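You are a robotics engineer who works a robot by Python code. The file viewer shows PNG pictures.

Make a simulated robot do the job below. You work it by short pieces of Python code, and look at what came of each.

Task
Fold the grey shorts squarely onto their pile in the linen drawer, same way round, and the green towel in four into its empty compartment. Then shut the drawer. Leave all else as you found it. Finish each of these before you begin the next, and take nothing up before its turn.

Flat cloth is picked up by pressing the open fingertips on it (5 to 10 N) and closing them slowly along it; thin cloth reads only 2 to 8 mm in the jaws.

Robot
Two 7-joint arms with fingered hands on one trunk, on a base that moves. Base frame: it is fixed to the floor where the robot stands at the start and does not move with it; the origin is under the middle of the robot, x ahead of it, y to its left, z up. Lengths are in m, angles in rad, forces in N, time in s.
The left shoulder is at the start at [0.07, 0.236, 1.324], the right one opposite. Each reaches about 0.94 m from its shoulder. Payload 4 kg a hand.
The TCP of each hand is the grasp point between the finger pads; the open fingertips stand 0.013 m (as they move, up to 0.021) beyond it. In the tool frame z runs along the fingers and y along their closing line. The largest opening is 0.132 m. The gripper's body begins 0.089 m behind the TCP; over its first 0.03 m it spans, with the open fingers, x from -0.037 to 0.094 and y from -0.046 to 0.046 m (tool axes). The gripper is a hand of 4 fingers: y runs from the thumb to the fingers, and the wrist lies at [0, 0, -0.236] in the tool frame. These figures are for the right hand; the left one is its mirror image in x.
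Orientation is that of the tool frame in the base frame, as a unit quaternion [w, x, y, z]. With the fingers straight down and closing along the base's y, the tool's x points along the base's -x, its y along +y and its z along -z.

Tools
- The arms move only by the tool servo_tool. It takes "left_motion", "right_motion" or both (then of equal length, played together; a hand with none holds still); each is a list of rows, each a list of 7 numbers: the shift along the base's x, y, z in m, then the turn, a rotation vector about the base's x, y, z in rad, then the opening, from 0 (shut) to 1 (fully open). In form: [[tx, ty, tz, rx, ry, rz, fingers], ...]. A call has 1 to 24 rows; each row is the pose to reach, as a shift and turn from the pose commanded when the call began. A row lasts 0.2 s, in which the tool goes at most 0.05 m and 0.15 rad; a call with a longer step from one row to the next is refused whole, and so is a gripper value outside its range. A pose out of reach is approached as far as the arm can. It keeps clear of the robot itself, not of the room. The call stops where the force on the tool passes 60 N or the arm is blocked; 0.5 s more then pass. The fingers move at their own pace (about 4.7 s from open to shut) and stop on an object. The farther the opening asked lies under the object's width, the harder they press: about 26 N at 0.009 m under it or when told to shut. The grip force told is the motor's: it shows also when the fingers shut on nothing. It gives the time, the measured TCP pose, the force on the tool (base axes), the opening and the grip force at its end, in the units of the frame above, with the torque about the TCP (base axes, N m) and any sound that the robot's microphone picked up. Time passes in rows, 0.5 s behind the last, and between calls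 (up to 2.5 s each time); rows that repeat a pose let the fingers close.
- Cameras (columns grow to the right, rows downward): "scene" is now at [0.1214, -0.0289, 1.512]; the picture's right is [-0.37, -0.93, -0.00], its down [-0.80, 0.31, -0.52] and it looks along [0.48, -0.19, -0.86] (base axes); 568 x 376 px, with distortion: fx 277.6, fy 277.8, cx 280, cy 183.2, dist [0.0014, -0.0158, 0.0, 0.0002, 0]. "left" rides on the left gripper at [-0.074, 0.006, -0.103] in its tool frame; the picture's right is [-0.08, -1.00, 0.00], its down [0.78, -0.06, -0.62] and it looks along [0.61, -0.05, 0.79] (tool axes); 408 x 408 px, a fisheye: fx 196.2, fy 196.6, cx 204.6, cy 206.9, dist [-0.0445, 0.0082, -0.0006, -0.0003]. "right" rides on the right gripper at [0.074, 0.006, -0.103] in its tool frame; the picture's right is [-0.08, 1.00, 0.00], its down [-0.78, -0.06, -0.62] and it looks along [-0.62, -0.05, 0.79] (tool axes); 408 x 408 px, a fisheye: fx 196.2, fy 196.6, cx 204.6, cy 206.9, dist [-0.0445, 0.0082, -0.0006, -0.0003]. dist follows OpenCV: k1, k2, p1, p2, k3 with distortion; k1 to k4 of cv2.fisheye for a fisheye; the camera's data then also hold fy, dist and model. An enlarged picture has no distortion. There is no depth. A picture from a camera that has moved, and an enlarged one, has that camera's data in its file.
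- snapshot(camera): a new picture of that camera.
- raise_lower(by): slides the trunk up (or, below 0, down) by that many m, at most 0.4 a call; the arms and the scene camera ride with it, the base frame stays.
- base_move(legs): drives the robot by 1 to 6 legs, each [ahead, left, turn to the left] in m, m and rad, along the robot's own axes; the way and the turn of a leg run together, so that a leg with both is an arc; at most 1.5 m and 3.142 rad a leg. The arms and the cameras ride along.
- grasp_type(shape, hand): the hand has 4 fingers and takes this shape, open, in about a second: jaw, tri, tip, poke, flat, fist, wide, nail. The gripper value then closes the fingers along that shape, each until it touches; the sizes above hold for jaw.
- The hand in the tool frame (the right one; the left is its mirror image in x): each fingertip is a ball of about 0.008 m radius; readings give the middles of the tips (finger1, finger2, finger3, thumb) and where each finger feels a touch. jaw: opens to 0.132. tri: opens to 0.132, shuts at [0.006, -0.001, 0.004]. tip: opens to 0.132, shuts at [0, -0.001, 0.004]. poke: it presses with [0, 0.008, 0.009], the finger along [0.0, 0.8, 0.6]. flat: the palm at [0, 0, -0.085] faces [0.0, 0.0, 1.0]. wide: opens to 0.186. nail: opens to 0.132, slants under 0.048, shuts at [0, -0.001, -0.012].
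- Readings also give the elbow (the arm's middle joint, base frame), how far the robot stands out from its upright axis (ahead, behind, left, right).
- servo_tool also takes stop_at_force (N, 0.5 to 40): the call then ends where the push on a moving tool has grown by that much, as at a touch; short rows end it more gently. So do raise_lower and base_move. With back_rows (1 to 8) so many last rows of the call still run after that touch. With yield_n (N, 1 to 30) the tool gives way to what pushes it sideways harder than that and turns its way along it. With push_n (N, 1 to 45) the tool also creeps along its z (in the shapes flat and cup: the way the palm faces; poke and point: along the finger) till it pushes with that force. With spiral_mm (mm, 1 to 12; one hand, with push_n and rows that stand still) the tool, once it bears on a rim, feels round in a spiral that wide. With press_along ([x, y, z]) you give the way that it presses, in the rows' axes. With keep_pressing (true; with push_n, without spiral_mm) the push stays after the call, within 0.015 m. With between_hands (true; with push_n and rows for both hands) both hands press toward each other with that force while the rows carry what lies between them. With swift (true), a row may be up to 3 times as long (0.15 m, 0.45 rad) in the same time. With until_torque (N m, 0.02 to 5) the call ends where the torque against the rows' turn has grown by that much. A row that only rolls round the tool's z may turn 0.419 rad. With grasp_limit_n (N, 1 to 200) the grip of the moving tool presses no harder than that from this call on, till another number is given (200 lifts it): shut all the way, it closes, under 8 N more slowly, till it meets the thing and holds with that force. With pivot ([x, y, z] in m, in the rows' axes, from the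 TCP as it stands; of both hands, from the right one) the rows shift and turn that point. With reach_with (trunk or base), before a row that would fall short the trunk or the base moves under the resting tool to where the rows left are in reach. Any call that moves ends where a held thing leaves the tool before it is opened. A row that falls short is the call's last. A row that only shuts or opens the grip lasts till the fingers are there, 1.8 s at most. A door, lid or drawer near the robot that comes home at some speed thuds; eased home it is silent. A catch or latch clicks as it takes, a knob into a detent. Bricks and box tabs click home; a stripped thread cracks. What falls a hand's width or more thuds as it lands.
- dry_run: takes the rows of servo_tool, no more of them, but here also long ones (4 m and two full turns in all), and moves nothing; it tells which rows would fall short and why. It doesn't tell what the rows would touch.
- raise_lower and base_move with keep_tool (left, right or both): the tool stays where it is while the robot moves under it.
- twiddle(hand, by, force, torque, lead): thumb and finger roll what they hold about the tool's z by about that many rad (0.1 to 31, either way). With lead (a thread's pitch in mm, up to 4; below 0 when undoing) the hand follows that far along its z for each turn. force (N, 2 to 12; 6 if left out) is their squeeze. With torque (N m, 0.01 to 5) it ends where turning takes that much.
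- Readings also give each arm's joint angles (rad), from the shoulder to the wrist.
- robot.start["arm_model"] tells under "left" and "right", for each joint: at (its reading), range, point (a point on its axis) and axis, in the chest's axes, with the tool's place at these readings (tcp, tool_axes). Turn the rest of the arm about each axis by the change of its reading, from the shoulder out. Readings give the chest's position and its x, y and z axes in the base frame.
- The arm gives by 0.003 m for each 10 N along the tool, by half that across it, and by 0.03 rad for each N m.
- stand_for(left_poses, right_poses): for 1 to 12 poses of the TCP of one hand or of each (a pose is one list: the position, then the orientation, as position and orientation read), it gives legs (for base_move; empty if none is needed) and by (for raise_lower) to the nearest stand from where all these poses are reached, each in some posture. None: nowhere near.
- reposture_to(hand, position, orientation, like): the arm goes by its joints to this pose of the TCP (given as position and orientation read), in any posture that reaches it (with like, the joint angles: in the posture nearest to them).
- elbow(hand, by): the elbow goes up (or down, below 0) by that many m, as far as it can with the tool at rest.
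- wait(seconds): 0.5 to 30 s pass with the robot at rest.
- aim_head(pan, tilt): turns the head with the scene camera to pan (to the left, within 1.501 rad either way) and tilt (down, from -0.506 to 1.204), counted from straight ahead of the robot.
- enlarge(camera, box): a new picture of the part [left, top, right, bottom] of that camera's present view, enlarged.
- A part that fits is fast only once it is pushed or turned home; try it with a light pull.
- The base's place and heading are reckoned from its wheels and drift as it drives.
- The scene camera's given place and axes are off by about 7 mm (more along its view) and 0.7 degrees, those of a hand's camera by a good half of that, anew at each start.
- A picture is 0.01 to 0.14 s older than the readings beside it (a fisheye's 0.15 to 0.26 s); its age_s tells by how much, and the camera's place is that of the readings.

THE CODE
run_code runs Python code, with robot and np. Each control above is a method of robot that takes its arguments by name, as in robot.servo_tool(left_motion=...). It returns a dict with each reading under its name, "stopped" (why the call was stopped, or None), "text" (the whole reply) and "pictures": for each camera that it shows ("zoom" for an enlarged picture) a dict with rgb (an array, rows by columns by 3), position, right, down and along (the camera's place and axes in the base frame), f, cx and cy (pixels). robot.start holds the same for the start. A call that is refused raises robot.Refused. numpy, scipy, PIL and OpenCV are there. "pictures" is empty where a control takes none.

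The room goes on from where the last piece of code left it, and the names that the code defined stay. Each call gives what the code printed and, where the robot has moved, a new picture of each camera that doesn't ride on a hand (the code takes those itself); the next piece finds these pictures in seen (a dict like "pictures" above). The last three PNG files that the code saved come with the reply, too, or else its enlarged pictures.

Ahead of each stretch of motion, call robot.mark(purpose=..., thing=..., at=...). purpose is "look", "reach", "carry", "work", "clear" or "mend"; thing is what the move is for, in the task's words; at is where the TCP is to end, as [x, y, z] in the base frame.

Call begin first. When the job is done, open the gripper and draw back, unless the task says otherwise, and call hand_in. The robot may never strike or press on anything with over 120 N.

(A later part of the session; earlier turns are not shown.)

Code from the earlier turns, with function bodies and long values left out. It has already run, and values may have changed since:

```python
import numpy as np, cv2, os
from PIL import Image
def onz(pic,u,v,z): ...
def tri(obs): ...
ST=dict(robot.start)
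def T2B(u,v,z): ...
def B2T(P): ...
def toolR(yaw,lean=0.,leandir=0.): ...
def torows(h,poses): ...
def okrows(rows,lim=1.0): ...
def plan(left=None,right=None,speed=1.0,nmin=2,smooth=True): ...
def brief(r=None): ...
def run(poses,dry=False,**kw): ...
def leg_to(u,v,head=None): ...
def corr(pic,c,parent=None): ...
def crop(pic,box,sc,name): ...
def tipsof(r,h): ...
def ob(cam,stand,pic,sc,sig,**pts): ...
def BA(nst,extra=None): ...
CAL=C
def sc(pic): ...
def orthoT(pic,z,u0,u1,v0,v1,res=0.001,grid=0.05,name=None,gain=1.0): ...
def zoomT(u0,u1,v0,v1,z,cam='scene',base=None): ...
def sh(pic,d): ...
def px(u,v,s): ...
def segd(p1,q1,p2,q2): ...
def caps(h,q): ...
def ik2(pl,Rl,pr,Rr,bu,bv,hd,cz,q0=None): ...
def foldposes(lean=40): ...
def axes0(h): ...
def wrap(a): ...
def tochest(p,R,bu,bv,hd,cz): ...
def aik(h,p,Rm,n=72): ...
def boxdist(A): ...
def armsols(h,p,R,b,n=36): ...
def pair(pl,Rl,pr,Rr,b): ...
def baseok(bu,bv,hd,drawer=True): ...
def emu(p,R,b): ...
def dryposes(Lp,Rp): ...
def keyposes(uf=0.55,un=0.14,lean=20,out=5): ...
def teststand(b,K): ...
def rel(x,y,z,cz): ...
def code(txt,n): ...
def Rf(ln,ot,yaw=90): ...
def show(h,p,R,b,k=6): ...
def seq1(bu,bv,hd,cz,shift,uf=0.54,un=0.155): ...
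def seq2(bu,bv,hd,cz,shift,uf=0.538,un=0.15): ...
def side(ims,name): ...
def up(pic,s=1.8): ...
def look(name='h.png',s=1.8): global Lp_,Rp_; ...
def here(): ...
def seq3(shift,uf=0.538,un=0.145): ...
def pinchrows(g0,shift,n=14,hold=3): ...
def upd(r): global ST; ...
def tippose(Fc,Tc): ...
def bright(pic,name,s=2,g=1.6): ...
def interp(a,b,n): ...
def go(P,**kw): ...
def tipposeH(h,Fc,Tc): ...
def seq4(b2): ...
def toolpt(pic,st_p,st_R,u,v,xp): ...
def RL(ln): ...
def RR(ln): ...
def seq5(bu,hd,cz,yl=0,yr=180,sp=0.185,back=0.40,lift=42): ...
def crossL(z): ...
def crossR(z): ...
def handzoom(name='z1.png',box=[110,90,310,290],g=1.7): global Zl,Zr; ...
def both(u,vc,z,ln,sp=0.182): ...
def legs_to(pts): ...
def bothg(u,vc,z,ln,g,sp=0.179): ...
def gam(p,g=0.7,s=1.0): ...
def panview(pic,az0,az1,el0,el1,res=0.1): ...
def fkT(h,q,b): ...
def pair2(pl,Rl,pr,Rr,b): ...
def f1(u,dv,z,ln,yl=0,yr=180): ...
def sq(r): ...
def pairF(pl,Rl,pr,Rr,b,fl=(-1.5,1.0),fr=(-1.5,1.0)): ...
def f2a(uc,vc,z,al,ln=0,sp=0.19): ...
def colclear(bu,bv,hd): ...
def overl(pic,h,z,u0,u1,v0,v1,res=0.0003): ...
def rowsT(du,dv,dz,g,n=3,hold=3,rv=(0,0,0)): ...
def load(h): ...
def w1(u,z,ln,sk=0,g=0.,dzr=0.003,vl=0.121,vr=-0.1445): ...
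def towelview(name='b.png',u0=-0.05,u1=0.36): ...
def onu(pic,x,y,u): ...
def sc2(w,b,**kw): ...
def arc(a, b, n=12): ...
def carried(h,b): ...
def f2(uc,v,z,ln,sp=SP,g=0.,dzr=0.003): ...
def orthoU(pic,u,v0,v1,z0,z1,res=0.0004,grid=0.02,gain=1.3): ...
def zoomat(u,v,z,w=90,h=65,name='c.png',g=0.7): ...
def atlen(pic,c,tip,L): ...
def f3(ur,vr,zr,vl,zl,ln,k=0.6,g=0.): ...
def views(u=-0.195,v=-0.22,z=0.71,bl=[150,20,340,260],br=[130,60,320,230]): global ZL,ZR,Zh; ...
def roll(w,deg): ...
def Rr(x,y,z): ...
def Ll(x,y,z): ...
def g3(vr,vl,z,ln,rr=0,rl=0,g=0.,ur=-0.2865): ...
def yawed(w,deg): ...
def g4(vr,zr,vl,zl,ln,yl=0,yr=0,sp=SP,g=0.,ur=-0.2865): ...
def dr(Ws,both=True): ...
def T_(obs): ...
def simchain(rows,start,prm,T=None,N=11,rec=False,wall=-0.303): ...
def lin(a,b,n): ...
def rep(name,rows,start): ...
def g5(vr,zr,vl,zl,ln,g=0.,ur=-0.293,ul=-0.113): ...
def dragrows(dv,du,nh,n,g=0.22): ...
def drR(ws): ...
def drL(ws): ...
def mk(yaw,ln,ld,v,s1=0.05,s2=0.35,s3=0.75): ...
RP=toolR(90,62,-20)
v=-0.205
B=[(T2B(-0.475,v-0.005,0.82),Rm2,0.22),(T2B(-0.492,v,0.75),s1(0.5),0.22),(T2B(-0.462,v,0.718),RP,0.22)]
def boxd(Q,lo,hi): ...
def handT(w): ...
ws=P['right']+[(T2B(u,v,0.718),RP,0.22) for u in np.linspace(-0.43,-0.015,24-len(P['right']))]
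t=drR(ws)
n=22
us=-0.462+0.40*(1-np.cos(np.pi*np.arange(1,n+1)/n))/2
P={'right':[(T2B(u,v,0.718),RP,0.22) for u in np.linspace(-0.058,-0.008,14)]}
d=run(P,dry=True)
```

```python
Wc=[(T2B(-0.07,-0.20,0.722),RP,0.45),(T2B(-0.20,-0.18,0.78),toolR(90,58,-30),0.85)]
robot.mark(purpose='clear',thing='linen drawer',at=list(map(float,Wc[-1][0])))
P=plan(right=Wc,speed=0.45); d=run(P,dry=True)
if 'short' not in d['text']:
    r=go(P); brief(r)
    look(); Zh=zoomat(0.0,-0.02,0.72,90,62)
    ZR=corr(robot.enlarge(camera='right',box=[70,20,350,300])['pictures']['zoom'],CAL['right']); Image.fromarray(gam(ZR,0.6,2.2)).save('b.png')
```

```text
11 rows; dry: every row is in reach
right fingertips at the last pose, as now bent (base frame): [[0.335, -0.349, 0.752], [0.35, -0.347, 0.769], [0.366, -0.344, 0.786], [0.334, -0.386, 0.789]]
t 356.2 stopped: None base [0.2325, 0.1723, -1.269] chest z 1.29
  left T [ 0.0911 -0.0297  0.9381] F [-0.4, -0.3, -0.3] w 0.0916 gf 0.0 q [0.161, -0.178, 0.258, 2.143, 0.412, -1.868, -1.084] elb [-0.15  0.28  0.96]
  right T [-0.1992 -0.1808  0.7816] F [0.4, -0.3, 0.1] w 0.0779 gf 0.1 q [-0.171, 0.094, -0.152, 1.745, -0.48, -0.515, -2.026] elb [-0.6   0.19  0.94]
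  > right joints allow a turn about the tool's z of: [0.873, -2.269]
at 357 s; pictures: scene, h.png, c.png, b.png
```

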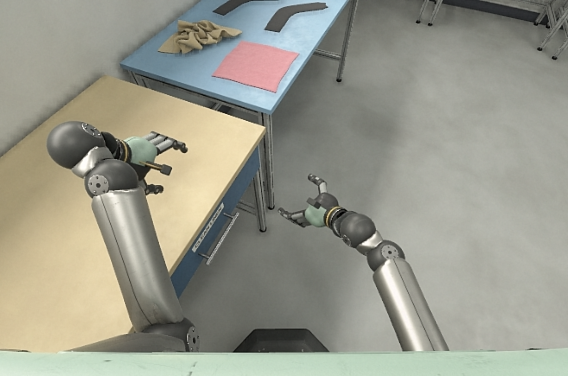

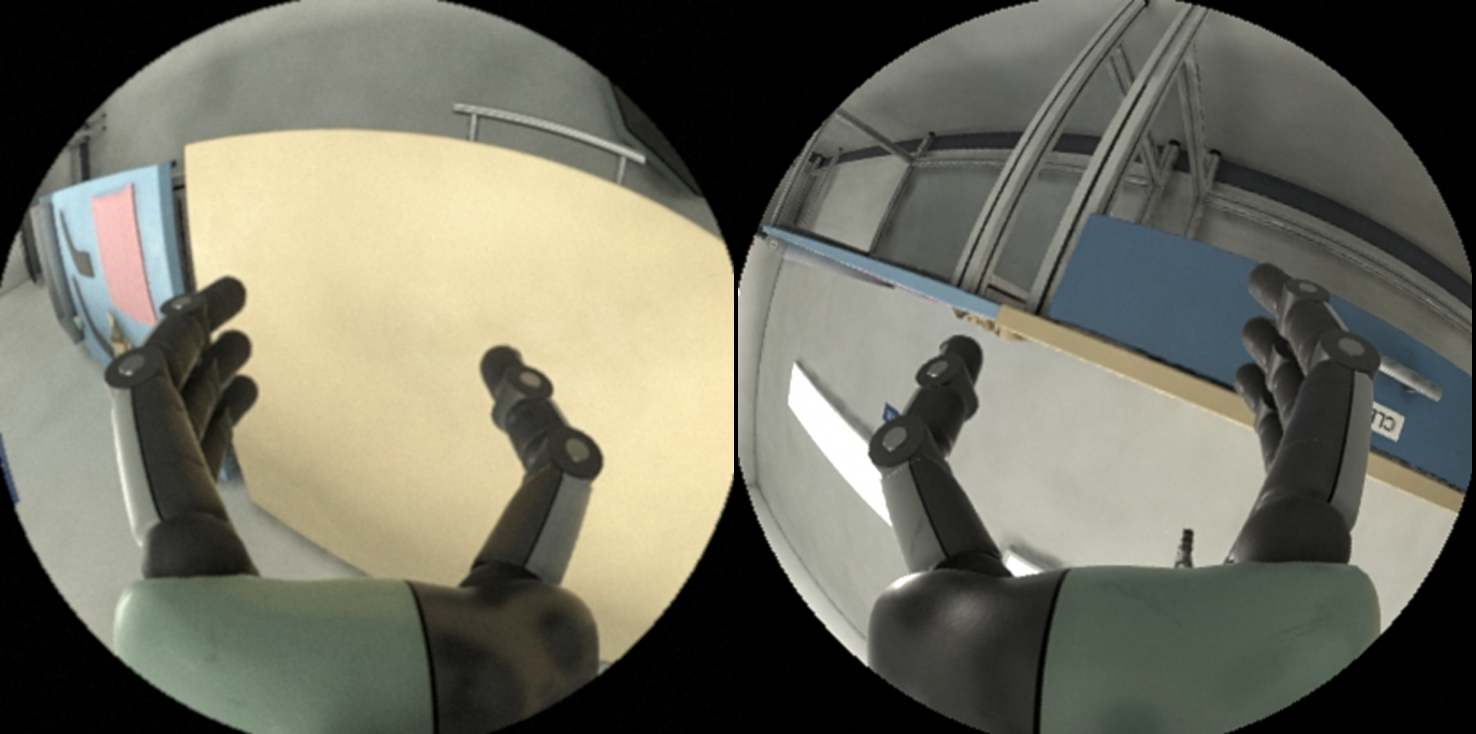

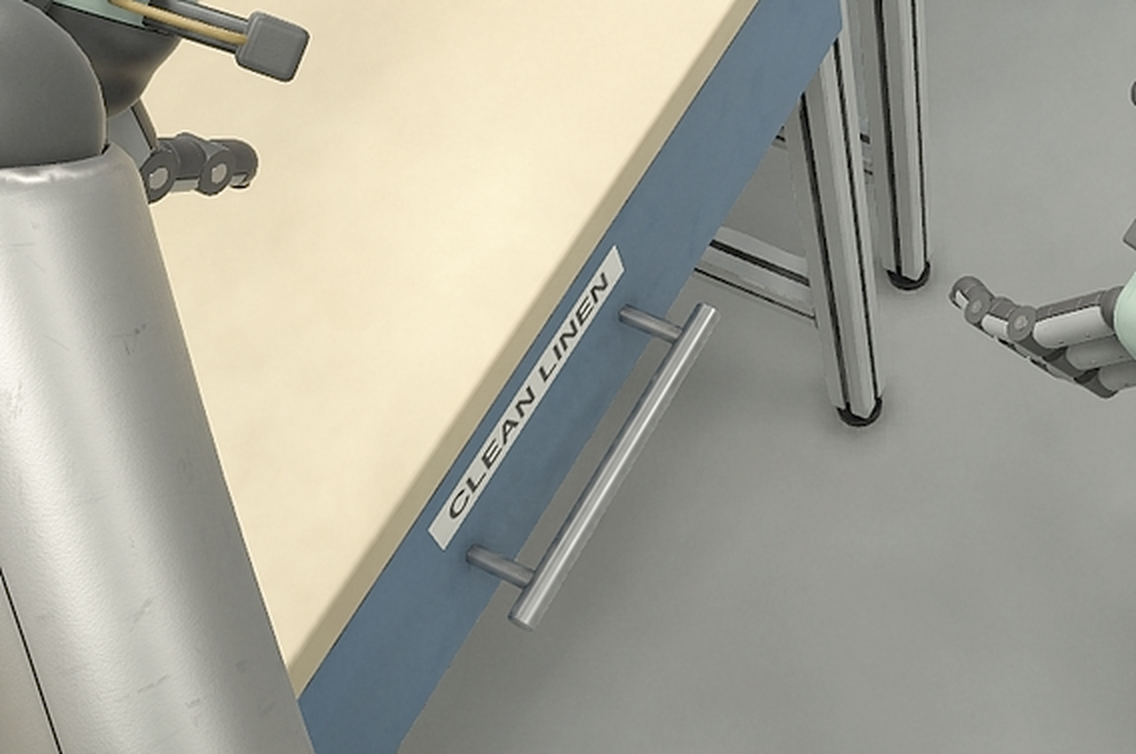

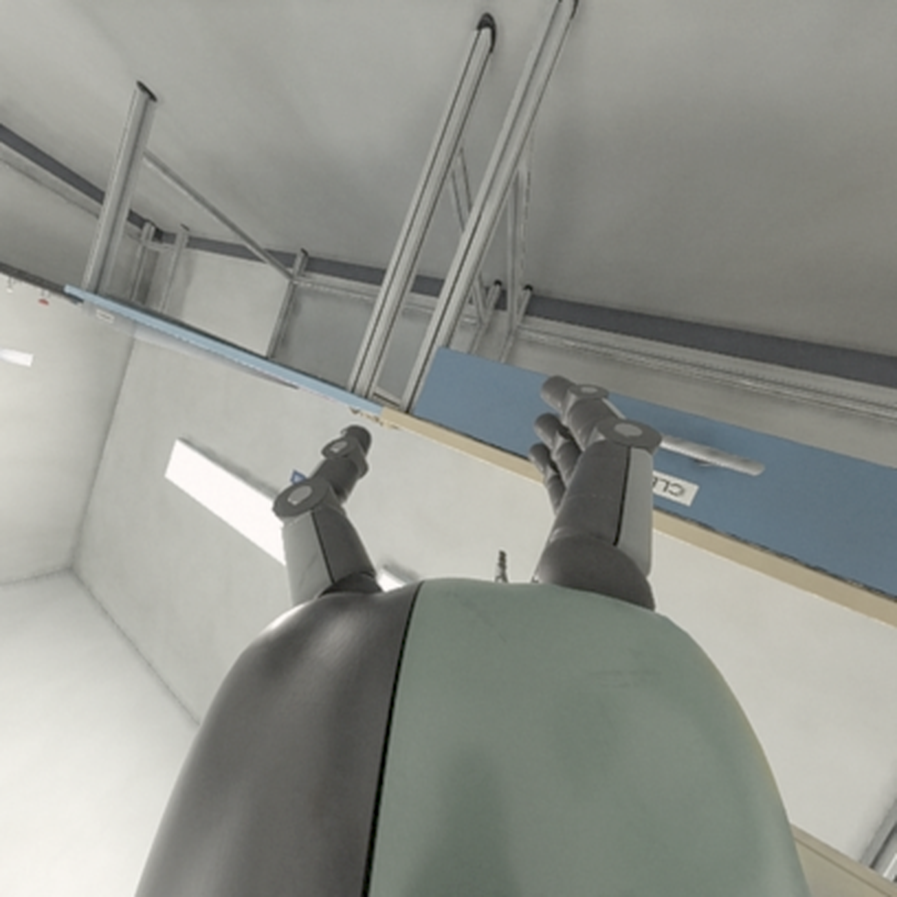

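```python
for p in [(707,310),(523,622)]: print(B2T(onz(Zh,*px(*p,2),0.701)).round(3))
P_,e=tri([(Zh,*px(707,310,2)),(Lp_,*px(455,107,1.8))]); print(B2T(P_).round(3),e)
P_,e=tri([(Zh,*px(523,622,2)),(Lp_,*px(645,159,1.8))]); print(B2T(P_).round(3),e)
```

```text
[-0.033 -0.088  0.701]
[-0.036  0.088  0.701]
[-0.036 -0.084  0.709] [0.001, 0.001]
[-0.039  0.09   0.71 ] [0.0008, 0.0008]
at 357 s; pictures: none, as the robot has not moved
```

Request:
hand_in()

```text
Handed in.
```

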